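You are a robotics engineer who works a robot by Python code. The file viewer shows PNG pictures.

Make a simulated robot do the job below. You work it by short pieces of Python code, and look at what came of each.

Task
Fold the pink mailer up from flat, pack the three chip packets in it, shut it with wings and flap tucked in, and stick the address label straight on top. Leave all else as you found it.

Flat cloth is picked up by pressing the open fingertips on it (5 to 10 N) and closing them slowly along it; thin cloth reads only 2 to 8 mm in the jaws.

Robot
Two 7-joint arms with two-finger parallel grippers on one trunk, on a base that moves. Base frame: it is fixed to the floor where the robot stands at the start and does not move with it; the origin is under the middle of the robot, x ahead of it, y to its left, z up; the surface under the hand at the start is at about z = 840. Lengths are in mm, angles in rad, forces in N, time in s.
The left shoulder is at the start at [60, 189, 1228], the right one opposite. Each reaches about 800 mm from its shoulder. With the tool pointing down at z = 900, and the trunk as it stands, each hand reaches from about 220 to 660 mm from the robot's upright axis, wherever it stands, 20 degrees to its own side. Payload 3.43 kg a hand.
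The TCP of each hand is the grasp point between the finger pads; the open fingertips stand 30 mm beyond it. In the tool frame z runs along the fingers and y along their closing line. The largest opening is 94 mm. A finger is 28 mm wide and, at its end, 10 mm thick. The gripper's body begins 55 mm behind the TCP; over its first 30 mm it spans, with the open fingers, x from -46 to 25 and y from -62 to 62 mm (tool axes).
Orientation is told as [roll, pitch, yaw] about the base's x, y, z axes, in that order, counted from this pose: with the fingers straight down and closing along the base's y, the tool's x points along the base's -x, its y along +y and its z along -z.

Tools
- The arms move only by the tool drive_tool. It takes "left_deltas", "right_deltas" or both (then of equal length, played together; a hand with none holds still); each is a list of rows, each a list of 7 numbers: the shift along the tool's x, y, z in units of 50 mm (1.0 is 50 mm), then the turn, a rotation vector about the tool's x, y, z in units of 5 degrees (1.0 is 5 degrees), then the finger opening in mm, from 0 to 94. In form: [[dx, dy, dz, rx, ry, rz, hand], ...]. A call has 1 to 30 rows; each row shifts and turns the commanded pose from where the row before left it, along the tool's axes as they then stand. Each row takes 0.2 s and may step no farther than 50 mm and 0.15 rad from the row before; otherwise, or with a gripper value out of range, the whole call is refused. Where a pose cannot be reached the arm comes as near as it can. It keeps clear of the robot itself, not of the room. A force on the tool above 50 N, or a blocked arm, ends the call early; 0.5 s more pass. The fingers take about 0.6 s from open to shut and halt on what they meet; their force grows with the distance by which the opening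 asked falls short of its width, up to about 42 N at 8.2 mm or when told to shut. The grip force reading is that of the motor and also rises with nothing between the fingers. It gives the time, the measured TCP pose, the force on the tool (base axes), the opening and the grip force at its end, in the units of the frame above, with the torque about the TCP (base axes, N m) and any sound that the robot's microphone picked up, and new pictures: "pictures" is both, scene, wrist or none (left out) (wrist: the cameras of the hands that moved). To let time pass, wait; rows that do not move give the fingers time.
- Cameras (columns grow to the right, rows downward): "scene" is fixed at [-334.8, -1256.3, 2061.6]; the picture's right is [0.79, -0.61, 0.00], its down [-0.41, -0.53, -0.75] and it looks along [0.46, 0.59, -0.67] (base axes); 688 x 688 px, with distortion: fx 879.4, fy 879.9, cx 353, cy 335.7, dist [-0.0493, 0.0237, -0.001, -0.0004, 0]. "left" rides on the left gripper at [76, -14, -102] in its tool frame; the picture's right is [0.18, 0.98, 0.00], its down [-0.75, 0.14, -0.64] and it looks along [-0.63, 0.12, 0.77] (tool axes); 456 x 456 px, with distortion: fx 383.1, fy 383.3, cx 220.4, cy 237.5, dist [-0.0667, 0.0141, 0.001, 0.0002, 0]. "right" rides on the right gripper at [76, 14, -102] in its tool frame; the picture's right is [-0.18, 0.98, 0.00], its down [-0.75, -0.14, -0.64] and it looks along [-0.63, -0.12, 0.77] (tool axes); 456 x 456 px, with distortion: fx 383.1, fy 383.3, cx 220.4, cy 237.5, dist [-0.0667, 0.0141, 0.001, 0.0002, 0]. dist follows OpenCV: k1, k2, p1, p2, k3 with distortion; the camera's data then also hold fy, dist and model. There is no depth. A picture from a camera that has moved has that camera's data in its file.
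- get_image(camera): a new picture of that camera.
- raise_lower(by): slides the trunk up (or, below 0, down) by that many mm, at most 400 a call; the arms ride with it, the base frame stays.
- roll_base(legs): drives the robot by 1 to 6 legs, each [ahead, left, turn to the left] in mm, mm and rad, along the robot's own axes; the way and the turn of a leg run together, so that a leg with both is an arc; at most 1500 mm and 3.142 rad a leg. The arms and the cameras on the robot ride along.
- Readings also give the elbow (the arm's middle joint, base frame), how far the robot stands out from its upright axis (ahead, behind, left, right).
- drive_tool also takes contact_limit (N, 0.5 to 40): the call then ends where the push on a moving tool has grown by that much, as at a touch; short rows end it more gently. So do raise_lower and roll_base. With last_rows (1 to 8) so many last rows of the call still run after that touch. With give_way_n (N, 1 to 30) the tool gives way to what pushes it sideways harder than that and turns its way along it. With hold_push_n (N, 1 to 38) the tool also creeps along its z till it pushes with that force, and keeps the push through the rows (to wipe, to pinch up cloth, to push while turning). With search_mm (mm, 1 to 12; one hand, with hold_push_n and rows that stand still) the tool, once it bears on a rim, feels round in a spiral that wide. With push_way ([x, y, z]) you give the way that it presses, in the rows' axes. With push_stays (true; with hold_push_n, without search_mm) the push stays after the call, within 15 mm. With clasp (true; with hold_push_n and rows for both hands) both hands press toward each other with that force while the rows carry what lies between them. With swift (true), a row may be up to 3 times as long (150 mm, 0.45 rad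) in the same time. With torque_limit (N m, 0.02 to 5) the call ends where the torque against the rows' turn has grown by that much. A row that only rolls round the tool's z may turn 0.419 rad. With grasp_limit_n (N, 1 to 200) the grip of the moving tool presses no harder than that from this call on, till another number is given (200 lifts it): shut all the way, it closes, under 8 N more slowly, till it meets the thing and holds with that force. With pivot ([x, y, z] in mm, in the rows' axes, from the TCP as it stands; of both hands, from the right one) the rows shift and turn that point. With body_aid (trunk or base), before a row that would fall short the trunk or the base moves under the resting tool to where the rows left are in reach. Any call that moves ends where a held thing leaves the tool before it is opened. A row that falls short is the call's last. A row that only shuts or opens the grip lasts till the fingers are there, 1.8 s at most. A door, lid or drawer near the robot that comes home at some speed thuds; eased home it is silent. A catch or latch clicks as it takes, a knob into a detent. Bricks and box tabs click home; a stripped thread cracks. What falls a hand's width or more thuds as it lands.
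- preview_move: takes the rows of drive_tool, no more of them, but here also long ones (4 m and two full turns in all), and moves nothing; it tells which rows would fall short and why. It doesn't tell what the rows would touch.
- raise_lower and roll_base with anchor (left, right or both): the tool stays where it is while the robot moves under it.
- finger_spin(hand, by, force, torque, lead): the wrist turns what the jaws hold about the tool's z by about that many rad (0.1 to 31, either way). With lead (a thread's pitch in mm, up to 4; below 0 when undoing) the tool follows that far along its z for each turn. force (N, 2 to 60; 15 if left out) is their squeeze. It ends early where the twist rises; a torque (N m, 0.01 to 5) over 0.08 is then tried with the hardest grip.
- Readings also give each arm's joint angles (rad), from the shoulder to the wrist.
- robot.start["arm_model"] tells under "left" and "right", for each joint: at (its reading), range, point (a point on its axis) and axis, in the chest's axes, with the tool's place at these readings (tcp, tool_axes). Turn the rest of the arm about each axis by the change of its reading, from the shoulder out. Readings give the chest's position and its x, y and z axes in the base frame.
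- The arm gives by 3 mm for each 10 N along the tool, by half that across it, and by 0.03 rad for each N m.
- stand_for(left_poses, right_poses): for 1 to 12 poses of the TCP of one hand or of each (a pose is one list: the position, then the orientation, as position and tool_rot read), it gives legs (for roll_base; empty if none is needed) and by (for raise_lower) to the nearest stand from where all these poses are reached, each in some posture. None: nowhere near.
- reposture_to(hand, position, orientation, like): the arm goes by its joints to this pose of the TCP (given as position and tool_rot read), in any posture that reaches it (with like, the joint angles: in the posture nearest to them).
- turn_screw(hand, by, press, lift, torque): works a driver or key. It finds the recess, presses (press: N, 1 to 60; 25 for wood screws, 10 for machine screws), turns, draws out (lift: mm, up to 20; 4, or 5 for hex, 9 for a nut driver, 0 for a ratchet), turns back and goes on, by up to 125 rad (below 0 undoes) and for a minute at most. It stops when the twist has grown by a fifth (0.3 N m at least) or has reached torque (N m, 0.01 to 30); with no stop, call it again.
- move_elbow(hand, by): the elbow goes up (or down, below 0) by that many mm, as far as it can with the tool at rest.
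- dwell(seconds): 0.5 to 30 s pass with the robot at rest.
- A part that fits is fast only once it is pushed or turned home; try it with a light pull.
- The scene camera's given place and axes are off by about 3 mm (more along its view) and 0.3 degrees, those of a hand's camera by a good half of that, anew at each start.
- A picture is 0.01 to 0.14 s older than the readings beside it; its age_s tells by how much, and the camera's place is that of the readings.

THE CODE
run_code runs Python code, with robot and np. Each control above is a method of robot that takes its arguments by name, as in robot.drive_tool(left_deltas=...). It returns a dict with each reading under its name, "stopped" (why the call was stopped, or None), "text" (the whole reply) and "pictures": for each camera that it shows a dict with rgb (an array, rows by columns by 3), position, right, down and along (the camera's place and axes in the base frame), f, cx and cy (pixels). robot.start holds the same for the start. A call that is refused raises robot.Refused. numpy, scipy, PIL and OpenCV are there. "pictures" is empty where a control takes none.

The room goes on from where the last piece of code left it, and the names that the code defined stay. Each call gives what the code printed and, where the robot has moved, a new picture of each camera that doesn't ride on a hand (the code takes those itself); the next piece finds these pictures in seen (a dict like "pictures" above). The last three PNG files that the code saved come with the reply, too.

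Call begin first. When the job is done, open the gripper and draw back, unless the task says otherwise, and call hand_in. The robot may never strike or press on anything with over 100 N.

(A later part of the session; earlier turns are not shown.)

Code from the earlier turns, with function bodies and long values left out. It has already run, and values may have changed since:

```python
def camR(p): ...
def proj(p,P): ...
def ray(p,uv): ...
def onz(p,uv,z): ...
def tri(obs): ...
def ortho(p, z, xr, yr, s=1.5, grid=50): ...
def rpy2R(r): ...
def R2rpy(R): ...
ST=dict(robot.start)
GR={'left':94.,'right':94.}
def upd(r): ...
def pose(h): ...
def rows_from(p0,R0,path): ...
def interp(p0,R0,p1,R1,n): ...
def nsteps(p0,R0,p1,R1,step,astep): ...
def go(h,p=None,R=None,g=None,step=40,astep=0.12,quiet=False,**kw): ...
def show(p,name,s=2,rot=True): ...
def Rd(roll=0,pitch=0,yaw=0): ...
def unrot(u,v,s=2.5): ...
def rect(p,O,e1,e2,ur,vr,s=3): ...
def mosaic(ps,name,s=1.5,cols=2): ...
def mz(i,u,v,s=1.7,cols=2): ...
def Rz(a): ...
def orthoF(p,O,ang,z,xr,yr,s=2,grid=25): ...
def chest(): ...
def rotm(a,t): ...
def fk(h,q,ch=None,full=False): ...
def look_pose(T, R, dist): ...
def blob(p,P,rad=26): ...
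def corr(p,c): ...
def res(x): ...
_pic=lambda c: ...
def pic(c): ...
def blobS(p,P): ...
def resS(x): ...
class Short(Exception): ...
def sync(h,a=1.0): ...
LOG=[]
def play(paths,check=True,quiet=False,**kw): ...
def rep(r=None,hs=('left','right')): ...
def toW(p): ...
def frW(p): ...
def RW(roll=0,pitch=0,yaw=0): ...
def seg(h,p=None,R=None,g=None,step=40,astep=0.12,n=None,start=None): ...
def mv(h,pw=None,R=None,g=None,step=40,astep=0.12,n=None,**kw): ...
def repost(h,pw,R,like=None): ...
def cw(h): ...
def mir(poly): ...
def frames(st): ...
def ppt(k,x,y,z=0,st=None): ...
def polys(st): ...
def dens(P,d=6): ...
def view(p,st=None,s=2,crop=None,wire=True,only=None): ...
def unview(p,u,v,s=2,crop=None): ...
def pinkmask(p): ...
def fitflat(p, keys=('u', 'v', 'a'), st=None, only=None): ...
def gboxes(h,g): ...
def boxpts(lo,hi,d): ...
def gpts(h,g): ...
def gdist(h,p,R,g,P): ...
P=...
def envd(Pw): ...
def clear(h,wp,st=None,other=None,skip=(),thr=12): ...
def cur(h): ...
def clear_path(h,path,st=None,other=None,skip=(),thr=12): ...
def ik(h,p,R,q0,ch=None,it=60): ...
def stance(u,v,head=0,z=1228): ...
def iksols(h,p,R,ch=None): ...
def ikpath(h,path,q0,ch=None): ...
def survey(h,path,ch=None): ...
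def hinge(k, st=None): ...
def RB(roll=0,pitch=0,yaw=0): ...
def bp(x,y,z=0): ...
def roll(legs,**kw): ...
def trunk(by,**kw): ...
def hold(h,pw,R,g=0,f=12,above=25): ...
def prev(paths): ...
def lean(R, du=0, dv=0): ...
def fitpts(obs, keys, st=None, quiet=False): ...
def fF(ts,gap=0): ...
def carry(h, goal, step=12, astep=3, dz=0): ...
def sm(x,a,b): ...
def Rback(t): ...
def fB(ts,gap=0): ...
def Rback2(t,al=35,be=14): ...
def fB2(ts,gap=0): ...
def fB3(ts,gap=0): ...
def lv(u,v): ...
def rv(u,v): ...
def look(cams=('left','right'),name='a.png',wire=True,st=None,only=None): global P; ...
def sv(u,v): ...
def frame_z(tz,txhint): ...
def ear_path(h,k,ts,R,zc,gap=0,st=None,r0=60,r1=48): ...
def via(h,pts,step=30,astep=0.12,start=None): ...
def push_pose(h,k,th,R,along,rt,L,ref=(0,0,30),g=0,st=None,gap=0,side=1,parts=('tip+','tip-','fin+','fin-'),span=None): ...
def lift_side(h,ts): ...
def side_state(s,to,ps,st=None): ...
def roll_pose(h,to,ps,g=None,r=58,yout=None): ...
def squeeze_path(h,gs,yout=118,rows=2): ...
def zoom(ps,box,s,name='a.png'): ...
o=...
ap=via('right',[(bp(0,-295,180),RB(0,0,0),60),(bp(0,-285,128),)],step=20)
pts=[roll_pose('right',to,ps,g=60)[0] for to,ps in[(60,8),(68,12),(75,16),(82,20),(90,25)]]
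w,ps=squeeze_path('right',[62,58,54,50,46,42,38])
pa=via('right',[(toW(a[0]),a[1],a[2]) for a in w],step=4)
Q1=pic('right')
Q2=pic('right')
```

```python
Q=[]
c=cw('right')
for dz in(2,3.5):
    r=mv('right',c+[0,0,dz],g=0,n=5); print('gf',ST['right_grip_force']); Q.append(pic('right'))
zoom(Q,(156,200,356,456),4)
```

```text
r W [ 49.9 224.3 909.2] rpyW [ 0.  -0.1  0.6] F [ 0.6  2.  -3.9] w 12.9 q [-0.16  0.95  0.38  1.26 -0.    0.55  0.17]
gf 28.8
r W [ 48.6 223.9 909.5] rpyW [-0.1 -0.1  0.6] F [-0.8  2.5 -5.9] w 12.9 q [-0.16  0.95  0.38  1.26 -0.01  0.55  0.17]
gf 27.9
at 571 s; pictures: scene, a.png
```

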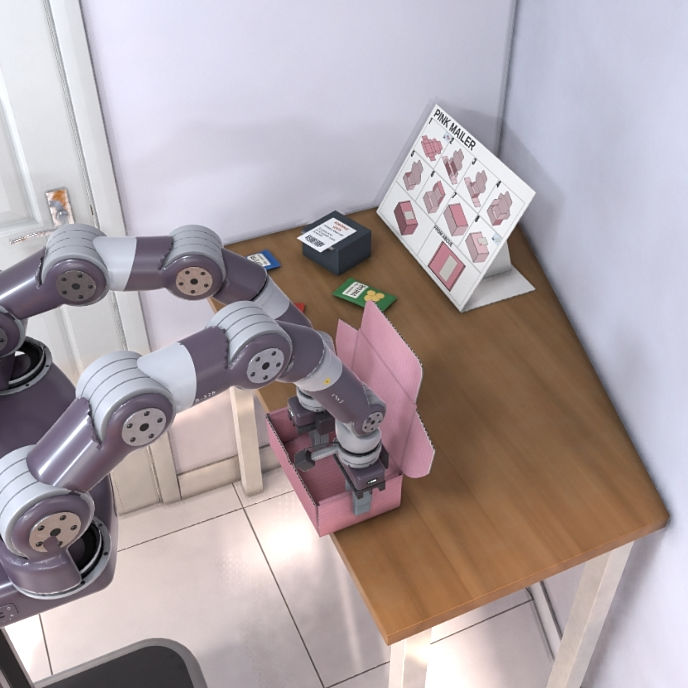

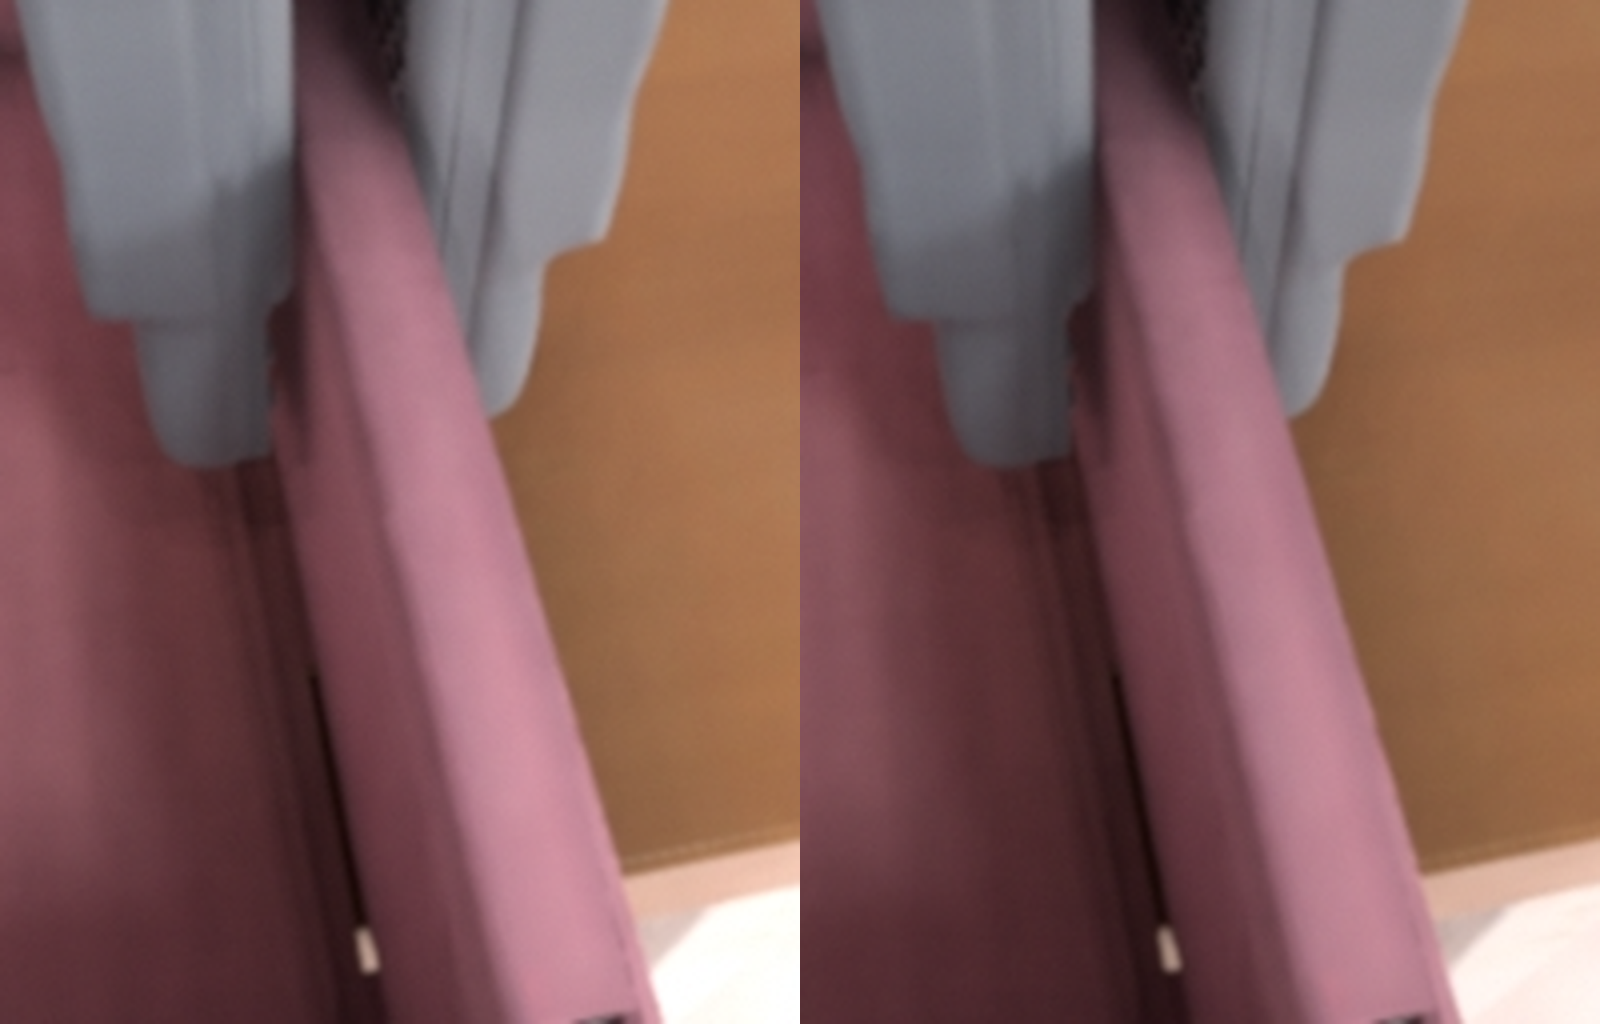

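```python
r=mv('right',[cw('right')[0],cw('right')[1],904],g=9,n=4); print('gf',ST['right_grip_force'])
r=mv('right',cw('right')+[0,0,-1],g=12.6,n=4); print('gf',ST['right_grip_force'])
c=cw('right')
for i in range(1,5):
    r=mv('right',c+[0,0,-2.5*i],n=2); print('gf',ST['right_grip_force'])
    if ST['right_force'][2]>14: break
Q1=pic('right')
r=mv('right',g=20,n=4); print('gf',ST['right_grip_force'])
Q2=pic('right'); zoom([Q1,Q2],(156,200,356,456),4)
```

```text
r W [ 50.9 222.7 908.7] rpyW [-0.1 -0.1  0.7] F [-2.7  0.2  8.8] w 13.0 q [-0.16  0.96  0.38  1.25 -0.    0.55  0.17]
gf 21.1
r W [ 50.1 222.6 903.1] rpyW [0.2 0.1 0.3] F [-2.1  0.8 -0.1] w 15.0 q [-0.16  0.97  0.38  1.25  0.01  0.54  0.17]
gf 8.2
r W [ 50.1 222.7 903.1] rpyW [0.1 0.  0.3] F [ 1.6 -0.6  3.2] w 14.7 q [-0.16  0.97  0.38  1.25  0.    0.54  0.17]
gf 7.4
r W [ 50.1 222.9 902.7] rpyW [ 0.1 -0.1  0.4] F [-0.8 -1.   9.9] w 15.0 q [-0.16  0.97  0.38  1.25  0.    0.54  0.17]
gf 8.7
r W [ 50.5 223.2 900.6] rpyW [ 0.1 -0.2  0.6] F [-2.6 -0.4 10.4] w 14.4 q [-0.16  0.98  0.38  1.24  0.01  0.54  0.16]
gf 10.7
r W [ 51.2 224.4 899.8] rpyW [ 0.2 -0.3  0.6] F [-1.9 -0.9 12.3] w 14.8 q [-0.16  0.98  0.38  1.24  0.01  0.53  0.16]
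gf 11.1
r W [ 51.6 225.  899.7] rpyW [ 0.5 -0.3  0.7] F [ 0.1  0.2 -0.1] w 20.7 q [-0.16  0.97  0.39  1.24  0.01  0.53  0.15]
gf 0.1
at 578 s; pictures: scene, a.png
```

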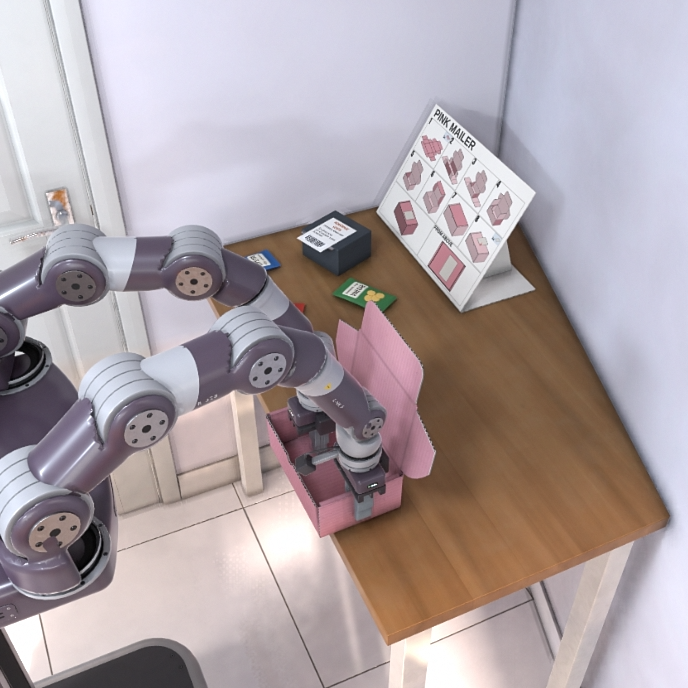

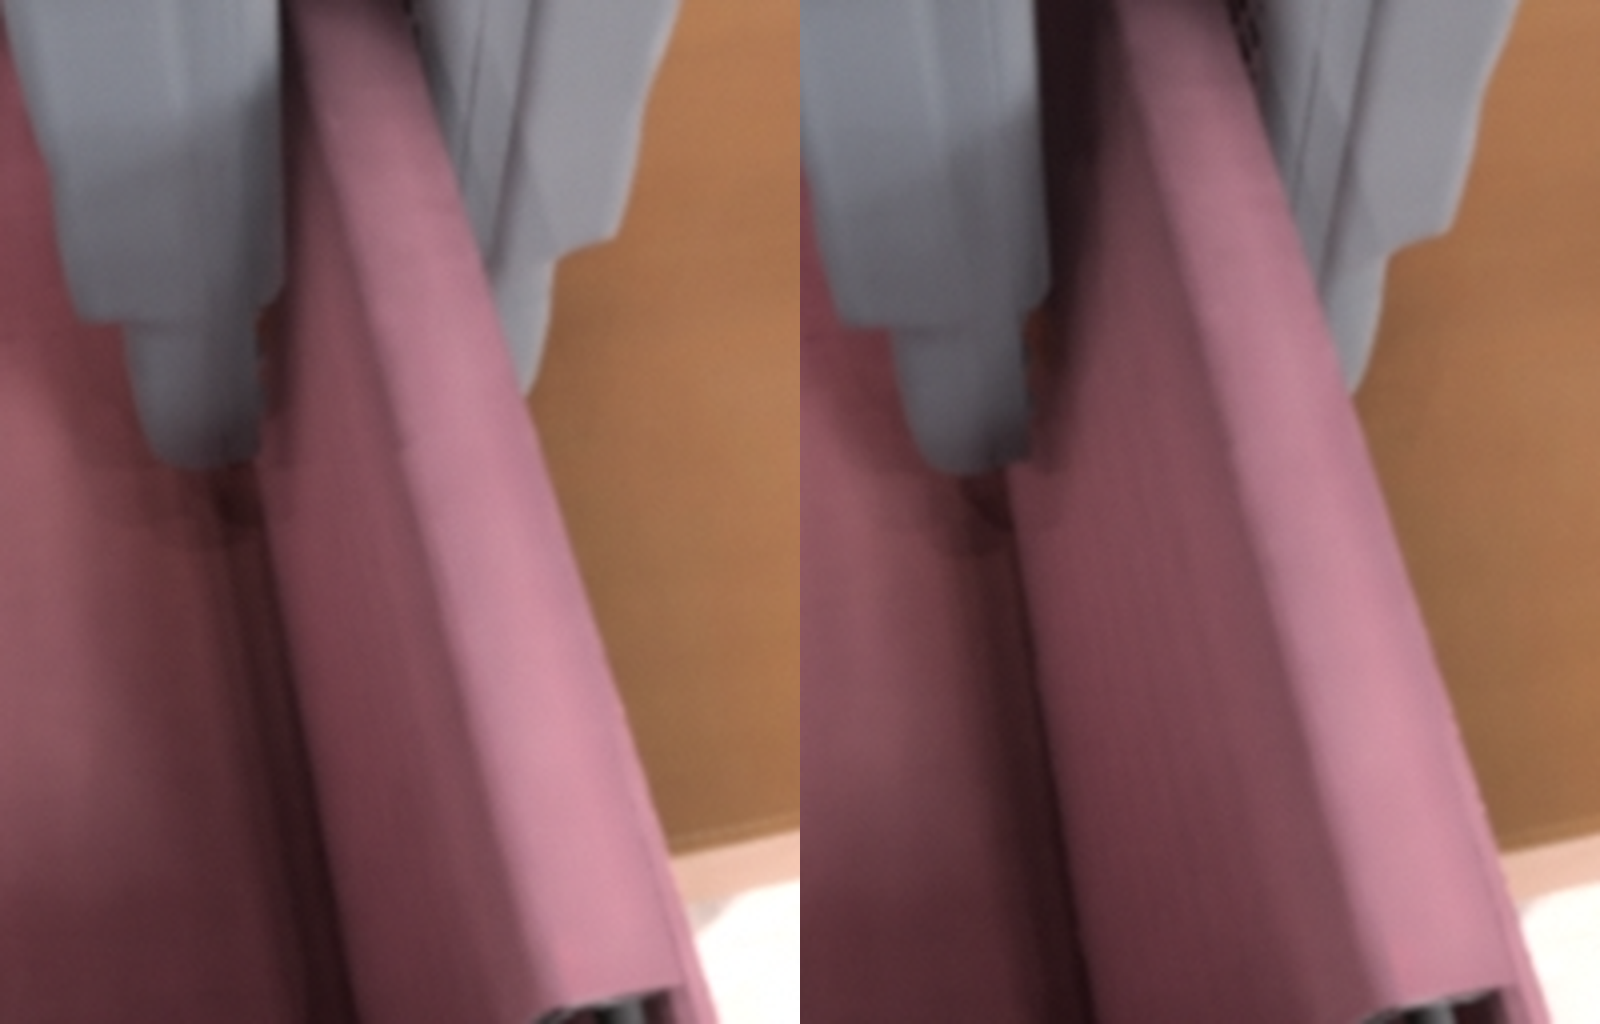

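```python
r=mv('right',bp(0,-108.5,62),RB(0,0,0),g=20,n=3,quiet=True)
r=mv('right',bp(0,-109.5,63),g=15,n=3,quiet=True)
r=mv('right',bp(0,-110,66.5),g=0,n=6); print('gf',ST['right_grip_force'])
for i in range(3):
    if ST['right_width']<13.05: break
    r=mv('right',cw('right')+[0,0,1.5],n=4); print('gf',ST['right_grip_force'])
Q1=pic('right')
z0=toW(pose('right')[0])[2]; c=cw('right')
r=mv('right',[c[0],c[1],z0-3],n=3); print('gf',ST['right_grip_force'])
r=mv('right',[c[0],c[1],z0-5],n=4,grasp_limit_n=10); print('gf',ST['right_grip_force'])
for i in range(1,4):
    r=mv('right',[c[0],c[1],z0-5-2.5*i],n=2); print('gf',ST['right_grip_force'])
    if ST['right_force'][2]>20: break
Q2=pic('right'); zoom([Q1,Q2],(156,200,356,456),4)
```

```text
r W [ 49.5 223.  906.2] rpyW [-0.2 -0.   0.3] F [ 0.4 -3.9 -3.9] w 12.8 q [-0.16  0.95  0.39  1.26 -0.01  0.54  0.18]
gf 38.7
r W [ 50.3 223.9 905.1] rpyW [-0.1  0.   0.4] F [-3.3 -3.7  5.2] w 12.8 q [-0.16  0.96  0.38  1.25 -0.01  0.55  0.17]
gf 39.0
r W [ 50.3 223.9 904.7] rpyW [-0.2  0.   0.6] F [-3.8 -4.   9.6] w 13.5 q [-0.16  0.96  0.38  1.25 -0.01  0.55  0.17]
gf 11.6
r W [ 49.8 224.3 903.8] rpyW [-0.2 -0.1  0.6] F [-4.  -3.  13.4] w 13.8 q [-0.16  0.97  0.38  1.25 -0.01  0.54  0.17]
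gf 12.9
r W [ 50.4 222.6 899.3] rpyW [-0.3 -0.1  0.4] F [-1. -6. 10.] w 13.9 q [-0.16  0.98  0.39  1.24 -0.01  0.54  0.18]
gf 9.0
r W [ 50.5 224.2 898. ] rpyW [-0.3 -0.2  0.4] F [-1.5 -5.2 10. ] w 13.9 q [-0.16  0.98  0.39  1.24 -0.01  0.53  0.18]
gf 8.7
at 587 s; pictures: scene, a.png
```

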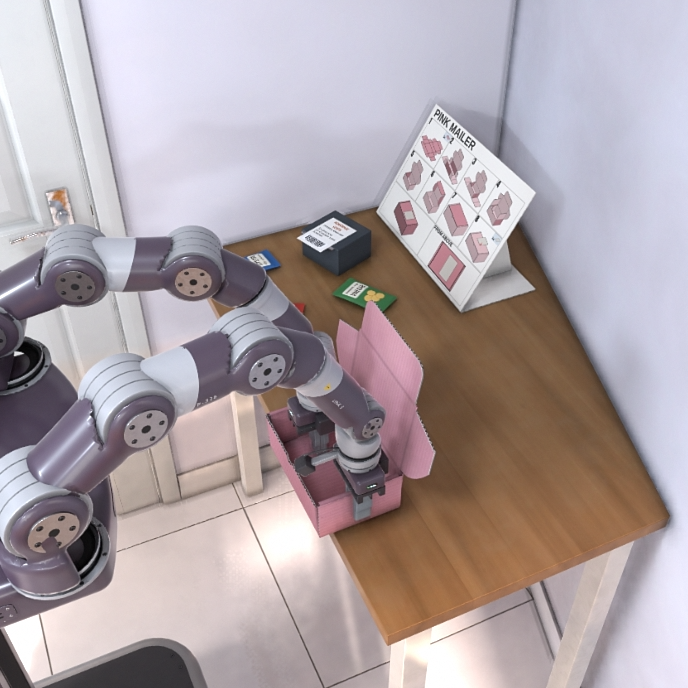

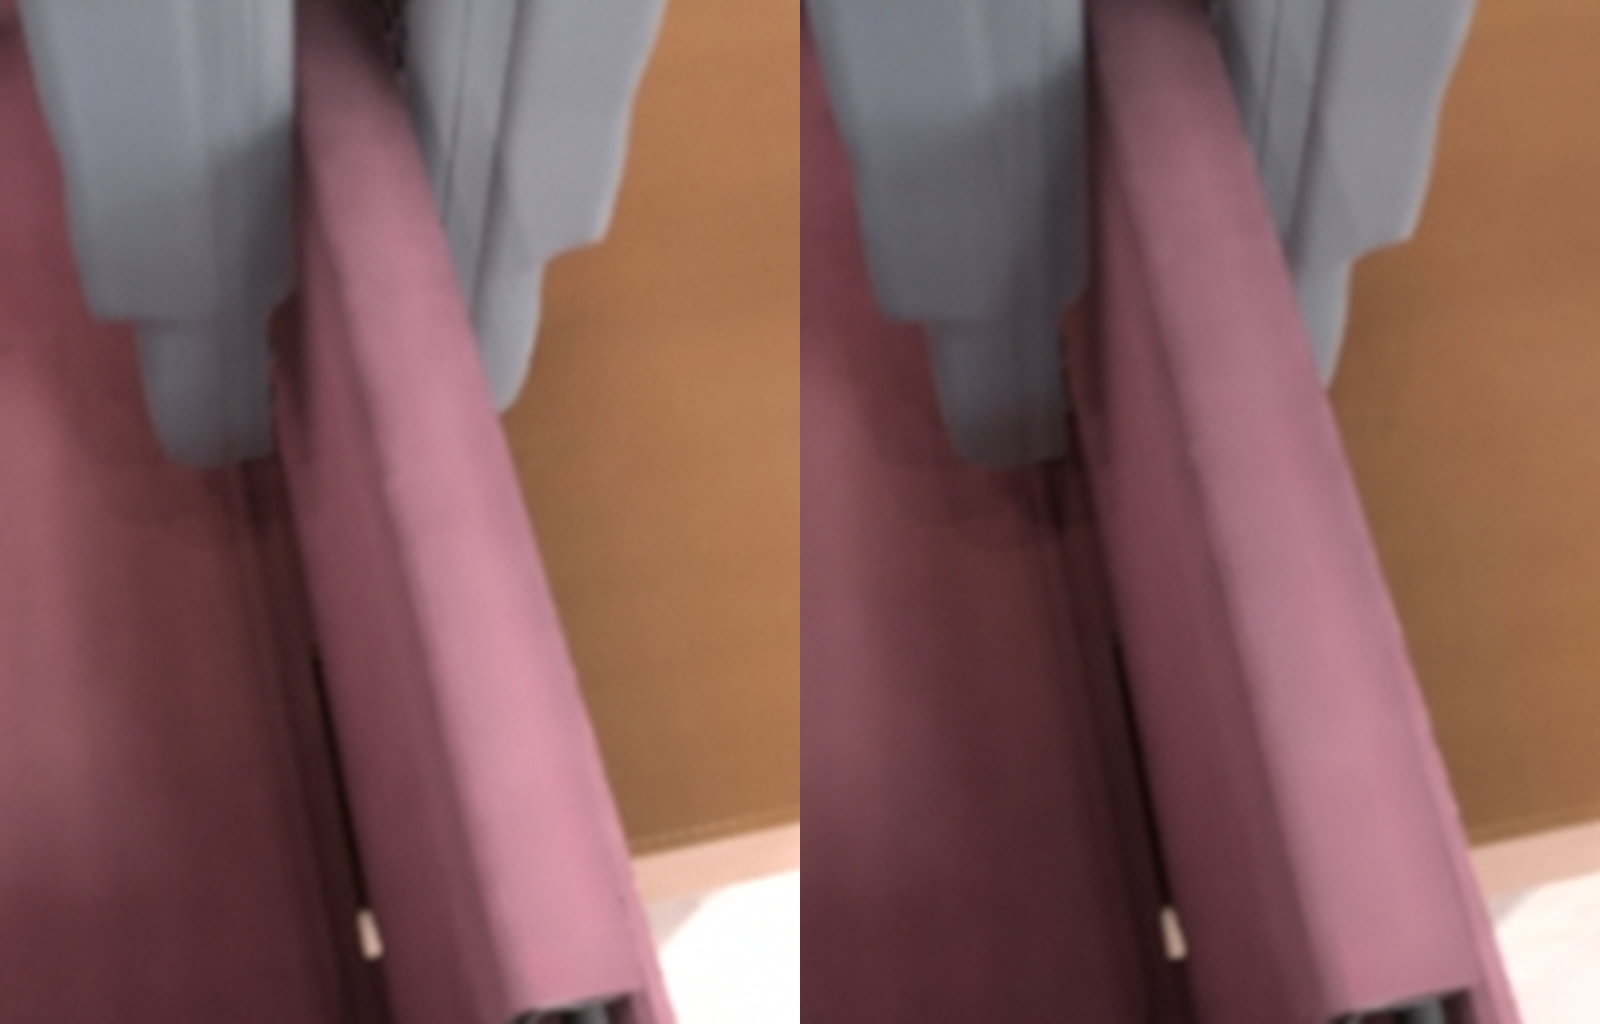

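```python
r=mv('right',toW(pose('right')[0])+[0,-0.5,0],g=20,n=4,grasp_limit_n=200); print('gf',ST['right_grip_force'])
Q1=pic('right')
r=mv('right',g=40,n=4); Q2=pic('right'); zoom([Q1,Q2],(156,200,356,456),4)
mv('left',cw('left')+[0,0,8],quiet=True); mv('left',cw('left')+[0,0,75],quiet=True)
mv('left',bp(0,45,115),RB(0,-15,-90),g=80)
Q3=pic('left'); view(Q3,None,3.5,(60,130,456,456),False).save('b.png')
```

```text
r W [ 50.3 222.9 897.9] rpyW [0.1 0.2 0.4] F [-0.5  0.7  0. ] w 20.3 q [-0.16  0.98  0.38  1.24  0.    0.54  0.17]
gf 0.1
r W [ 50.4 223.9 897. ] rpyW [0.1 0.2 0.4] F [-0.4  0.  -0.6] w 39.8 q [-0.16  0.98  0.38  1.24  0.    0.54  0.17]
l W [ 47.7 378.2 953.3] rpyW [  0.1 -15.  -89.8] F [-0.5  0.7 -0.1] w 80.2 q [-0.21  0.84  0.41  1.28  0.46  0.61 -1.75]
at 593 s; pictures: scene, a.png, b.png
```

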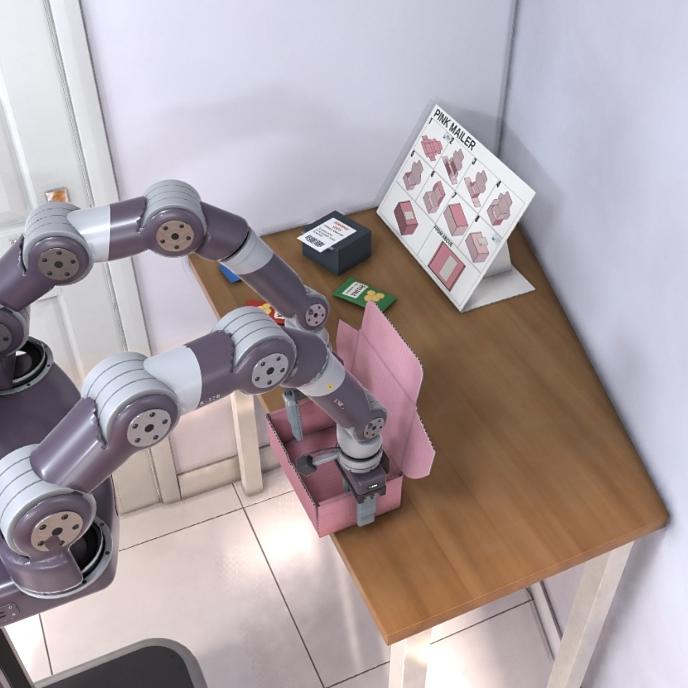

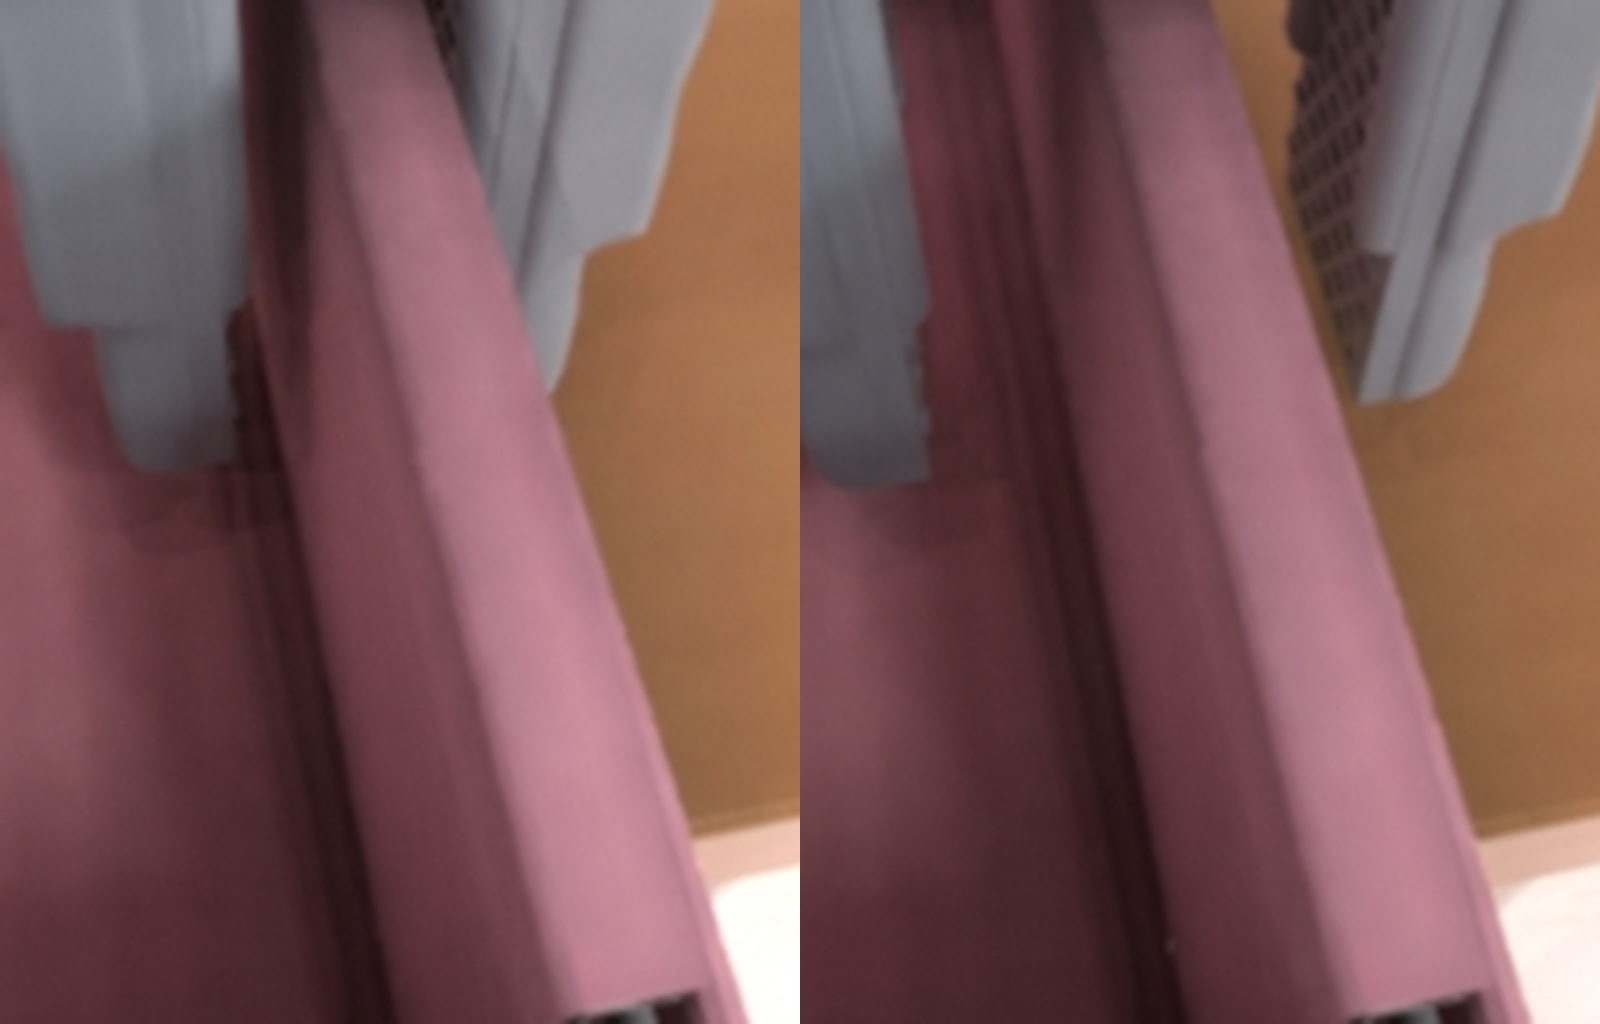

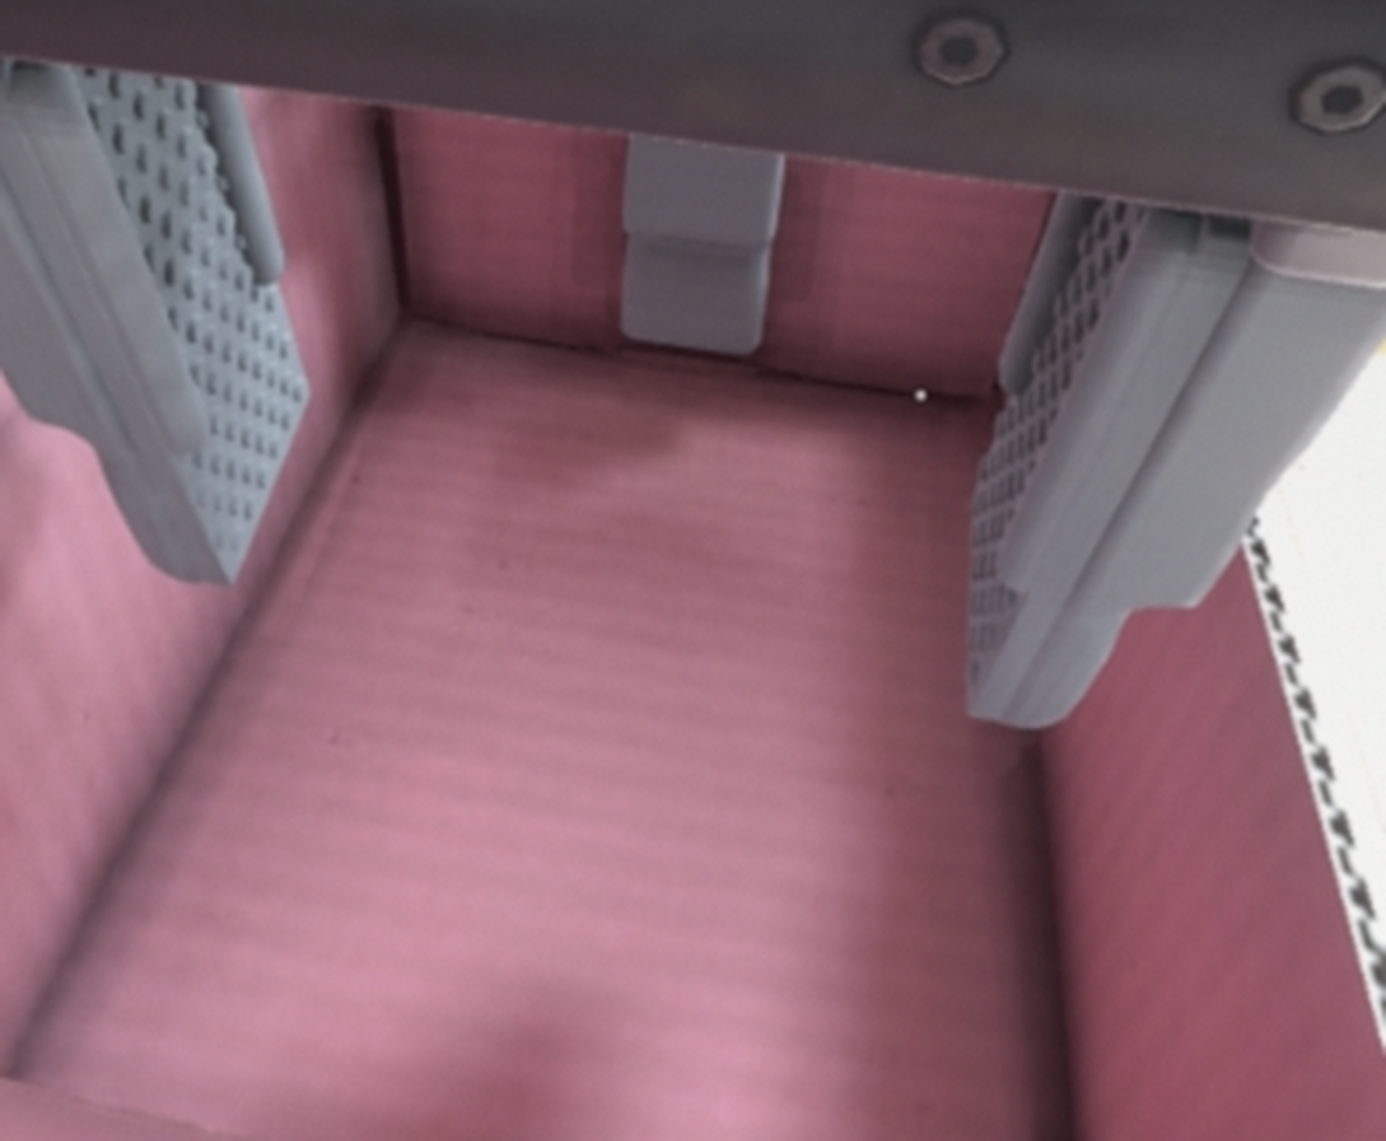

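```python
BX=side_state(-1,89.5,180)
print(BX)
print(cw('left'),cw('right'),GR)
```

```text
{'u': 49.53306130282842, 'v': 333.77409588652023, 'a': 0.3955272186666581, 'F': 88.5, 'B': 88, 'lid': -7, 'flap': -1.6753134574628468, 'eBL': 91, 'eFL': 91, 'wL': 0.0, 'oL': 89.5, 'sL': 90.0, 'iL': 90.0, 'eBR': 92, 'eFR': 93, 'wR': 0.0, 'oR': 89.5, 'sR': 90.0, 'iR': 90.0}
[ 48.68 378.58 956.36] [ 50.46 223.6  897.63] {'left': 80, 'right': 40}
at 593 s; pictures: none, as the robot has not moved
```

```python
p=cw('right'); 
mv('right',p+[0,0,100],step=15)
look()
```

```text
r W [ 50.8 224.6 997.3] rpyW [0.1 0.2 0.4] F [ 0.3 -0.   1.2] w 39.8 q [-0.16  0.74  0.35  1.37  0.    0.69  0.17]
at 595 s; pictures: scene, a.png, w_a.png
```

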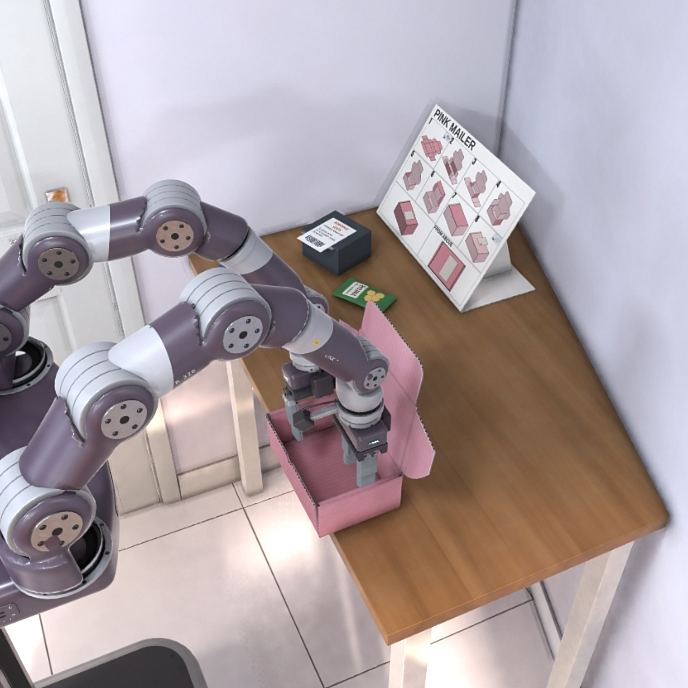

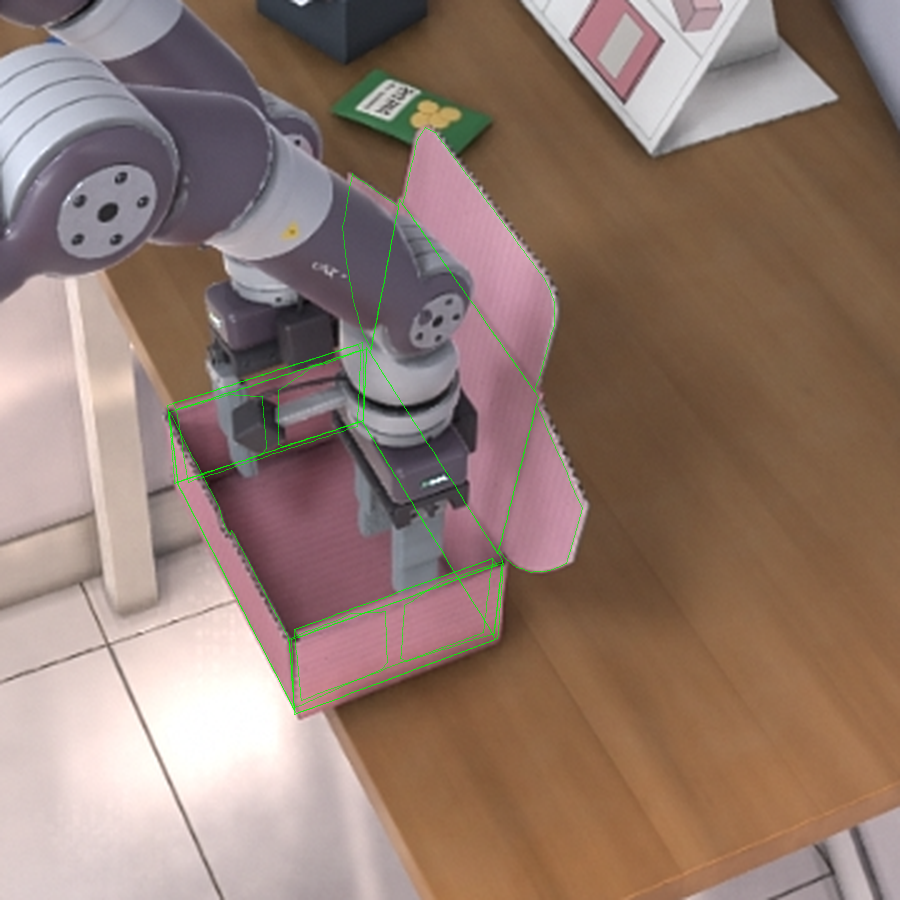

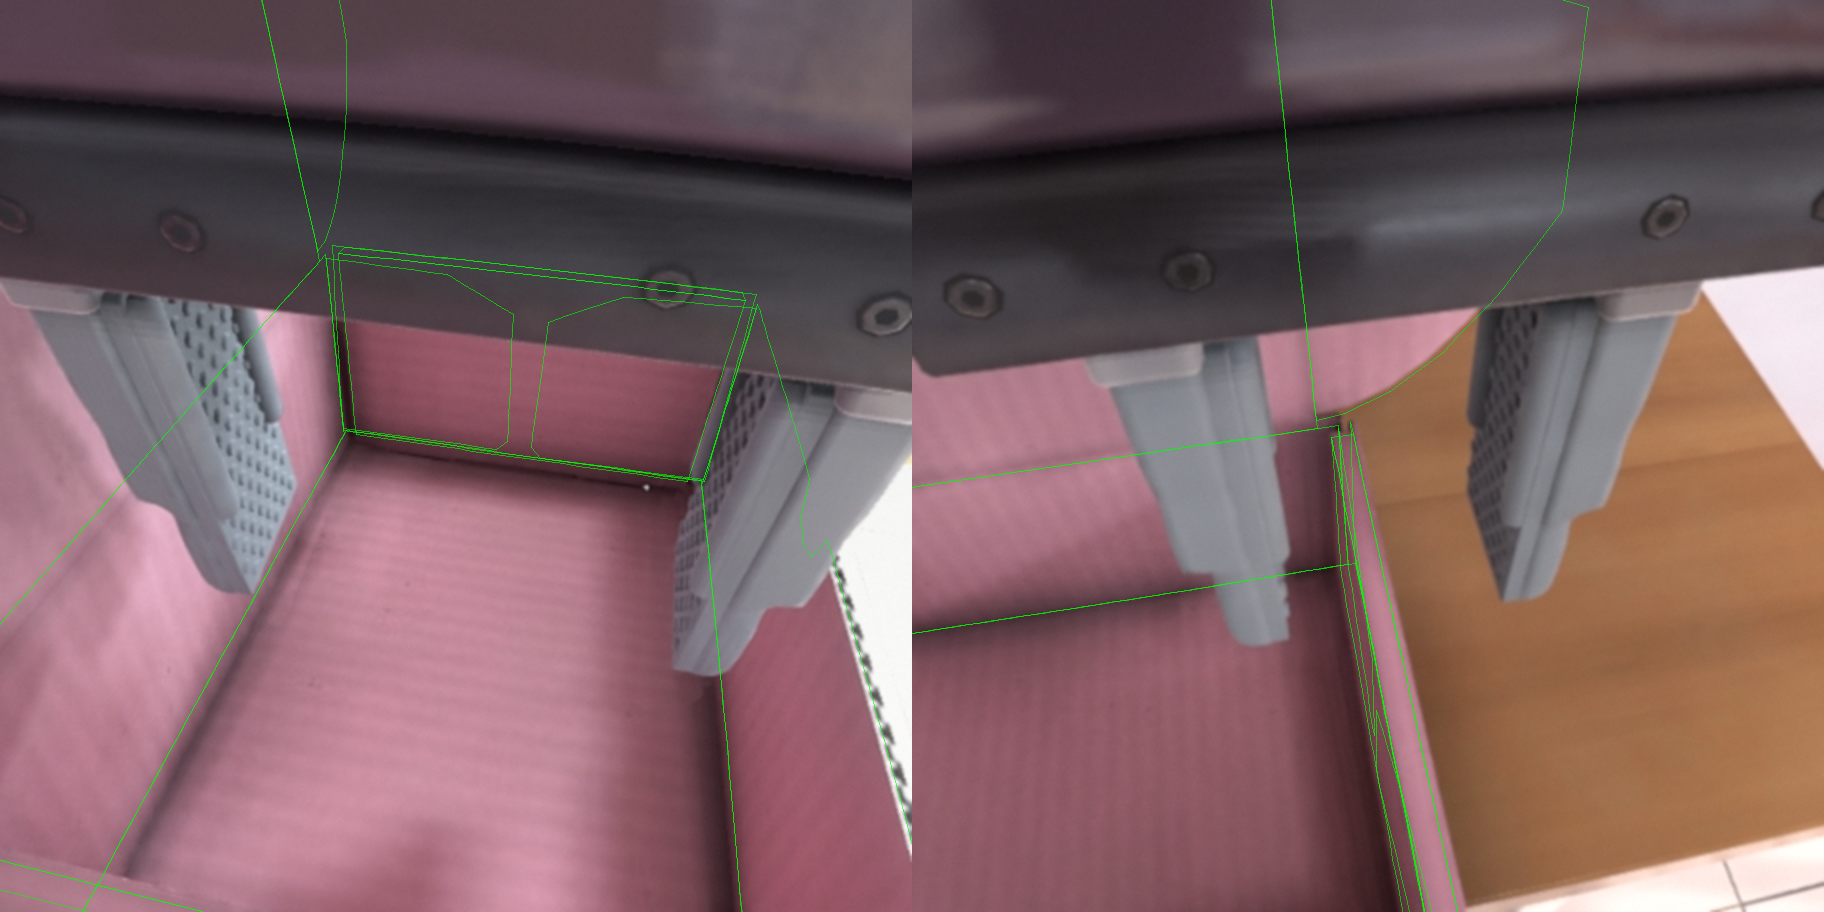

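```python
import re
for i,t in enumerate(LOG):
    for l in t.split('\n'):
        if re.search('sound|click|heard|thud',l): print(i,l)
print(LOG[-1])
zoom([P['left']],(150,150,400,300),5,'z.png')
```

```text
t: 595.1
left_position: [265.5, -397.5, 953.3]
left_tool_rot: [0.002, -0.262, -1.803]
left_force: [0.0, 1.0, -0.2]
left_moment: [0.04, 0.0, -0.02]
left_width: 80.2
left_grip_force: 0.1
left_joint angles: [-0.209, 0.845, 0.405, 1.276, 0.459, 0.607, -1.752]
left_elbow: [106.8, -269.2, 1354.5]
right_position: [232.6, -547.5, 997.3]
right_tool_rot: [0.001, 0.004, -0.228]
right_force: [0.3, -0.1, 1.2]
right_moment: [-0.03, -0.02, -0.02]
right_width: 39.8
right_grip_force: 0.0
right_joint angles: [-0.162, 0.74, 0.349, 1.368, 0.0, 0.688, 0.173]
right_elbow: [33.5, -538.0, 1391.4]
right joints allow a turn about the tool's z of: [2.793, -3.142]
trunk travel left (down, up): [-804.0, 186.0]
robot x, y, heading: [-247.6, -323.7, -0.217]
stands out: [572.0, 253.0, 266.0, 264.0]
chest position: [-245.4, -324.5, 1231.0]
chest axes: [[0.9763, -0.2162, -0.0024], [0.2162, 0.9763, 0.0001], [0.0023, -0.0006, 1.0]]
at 595 s; pictures: z.png
```

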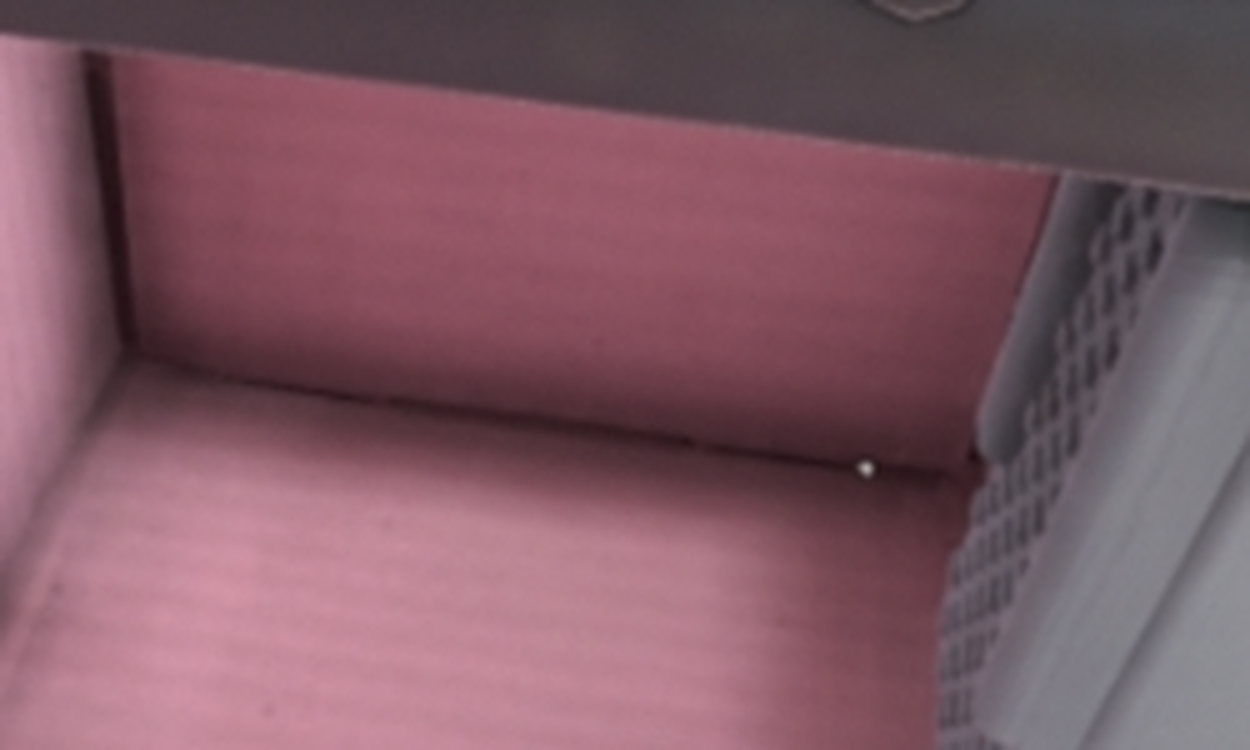

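```python
us=[]
for t in LOG:
    m=re.search(r'robot x, y, heading: \[(.*?)\]',t); x,y,a=map(float,m.group(1).split(',')); us.append(toW([x,y,0])[:2])
print(len(LOG),np.max(us,0),np.min(us,0))
R=RB(0,0,-90)
path=via('left',[(cw('left')+[0,0,25],None,None),(bp(-74.5,45,135),R,36),(bp(-74.5,45,70),R,36)],step=20)
print(clear_path('left',path,other=cur('right')))
play({'left':path},contact_limit=6)
look(('left',))
```

```text
244 [-311.61  338.7 ] [-493.19  307.1 ]
{}
l W [-27.6 378.2 910.2] rpyW [ -0.1   0.1 -89.5] F [-0.5  0.3 -0.2] w 36.4 q [-0.37  0.79  0.5   1.47 -0.01  0.38 -1.2 ]
at 602 s; pictures: scene, a.png, w_a.png
```

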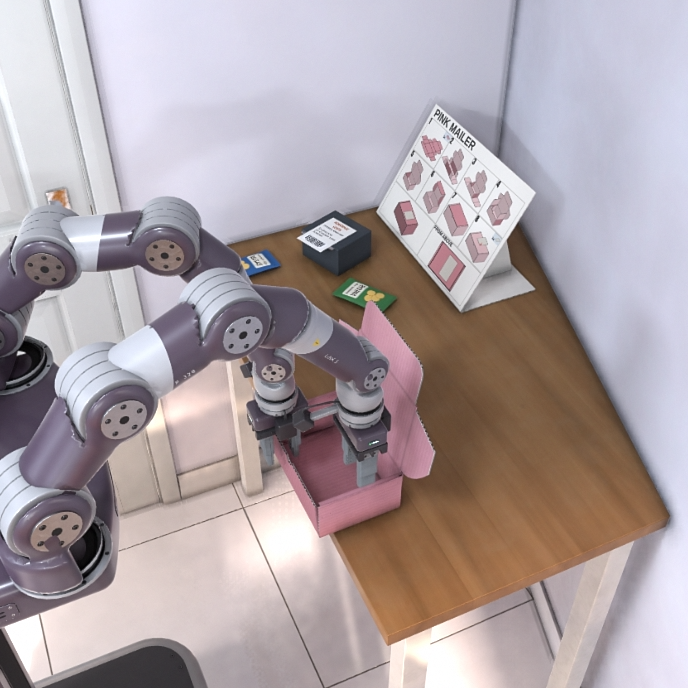

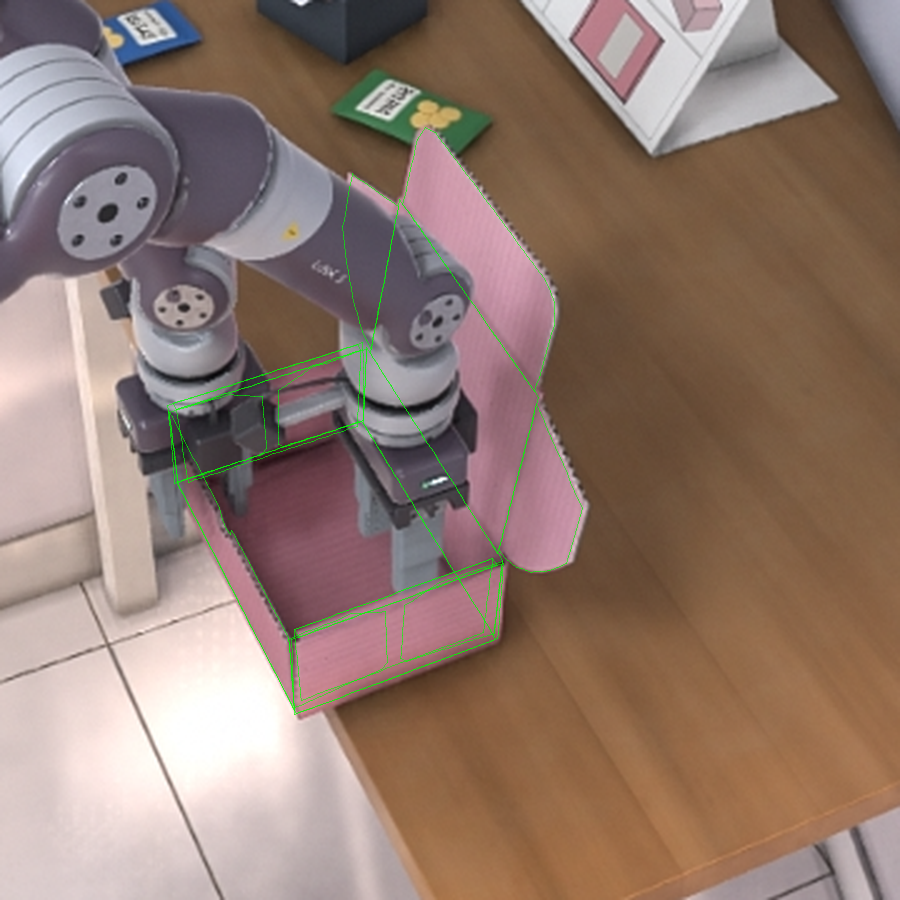

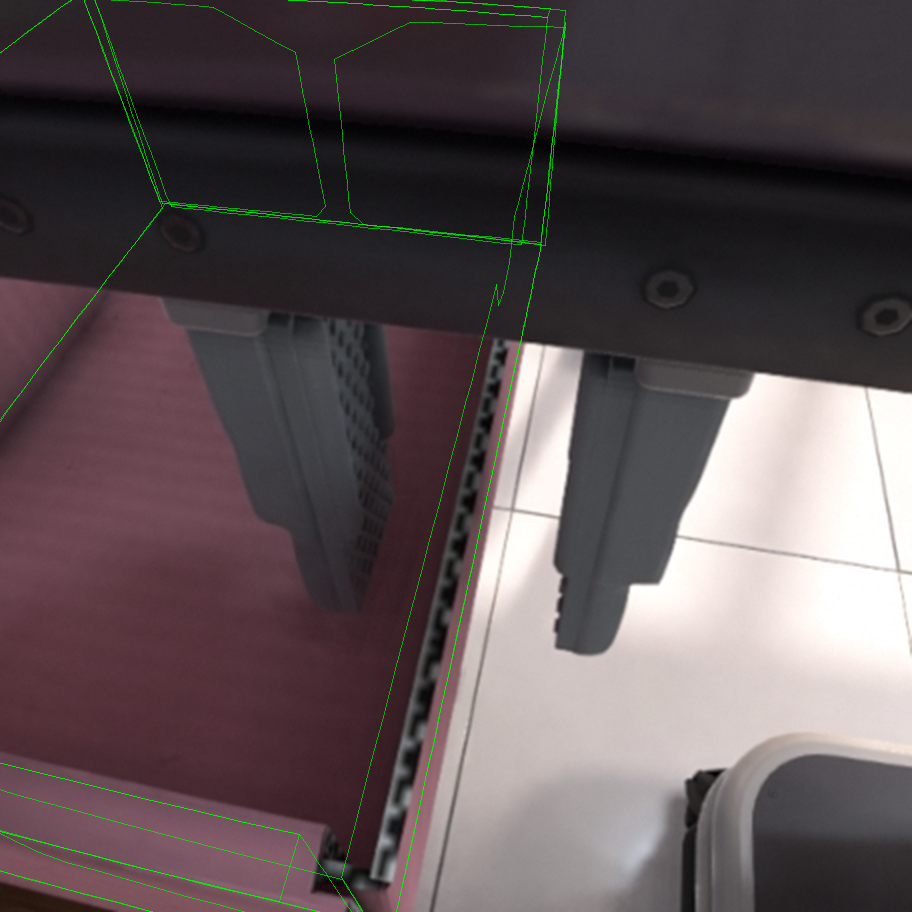

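```python
mv('left',cw('left')+[-1.5,0,0],n=1,quiet=True)
mv('left',g=0,n=6,grasp_limit_n=30)
carry('left',(115,334,0),dz=0.5)
mv('left',g=36,n=4,grasp_limit_n=200)
mv('left',cw('left')+[0,0,75],step=20)
look()
```

```text
l W [-27.6 377.8 911.2] rpyW [  0.1   0.2 -89.4] F [ 0.5 -0.2 -0.5] w 7.1 q [-0.37  0.78  0.51  1.47 -0.01  0.38 -1.2 ]
l W [ 38.4 379.6 910.6] rpyW [ -0.5   0.2 -90. ] F [ 0.4 -0.  -1. ] w 7.1 q [-0.32  0.97  0.37  1.22 -0.    0.59 -1.27]
l W [ 38.1 379.8 910.7] rpyW [ -0.1   0.1 -90. ] F [ 0.5 -0.8  0.1] w 35.9 q [-0.32  0.96  0.38  1.23  0.    0.57 -1.27]
l W [ 38.7 379.2 986. ] rpyW [ -0.1   0.1 -90. ] F [0.5 0.1 0. ] w 35.9 q [-0.32  0.79  0.35  1.32  0.    0.68 -1.27]
at 609 s; pictures: scene, a.png, w_a.png
```

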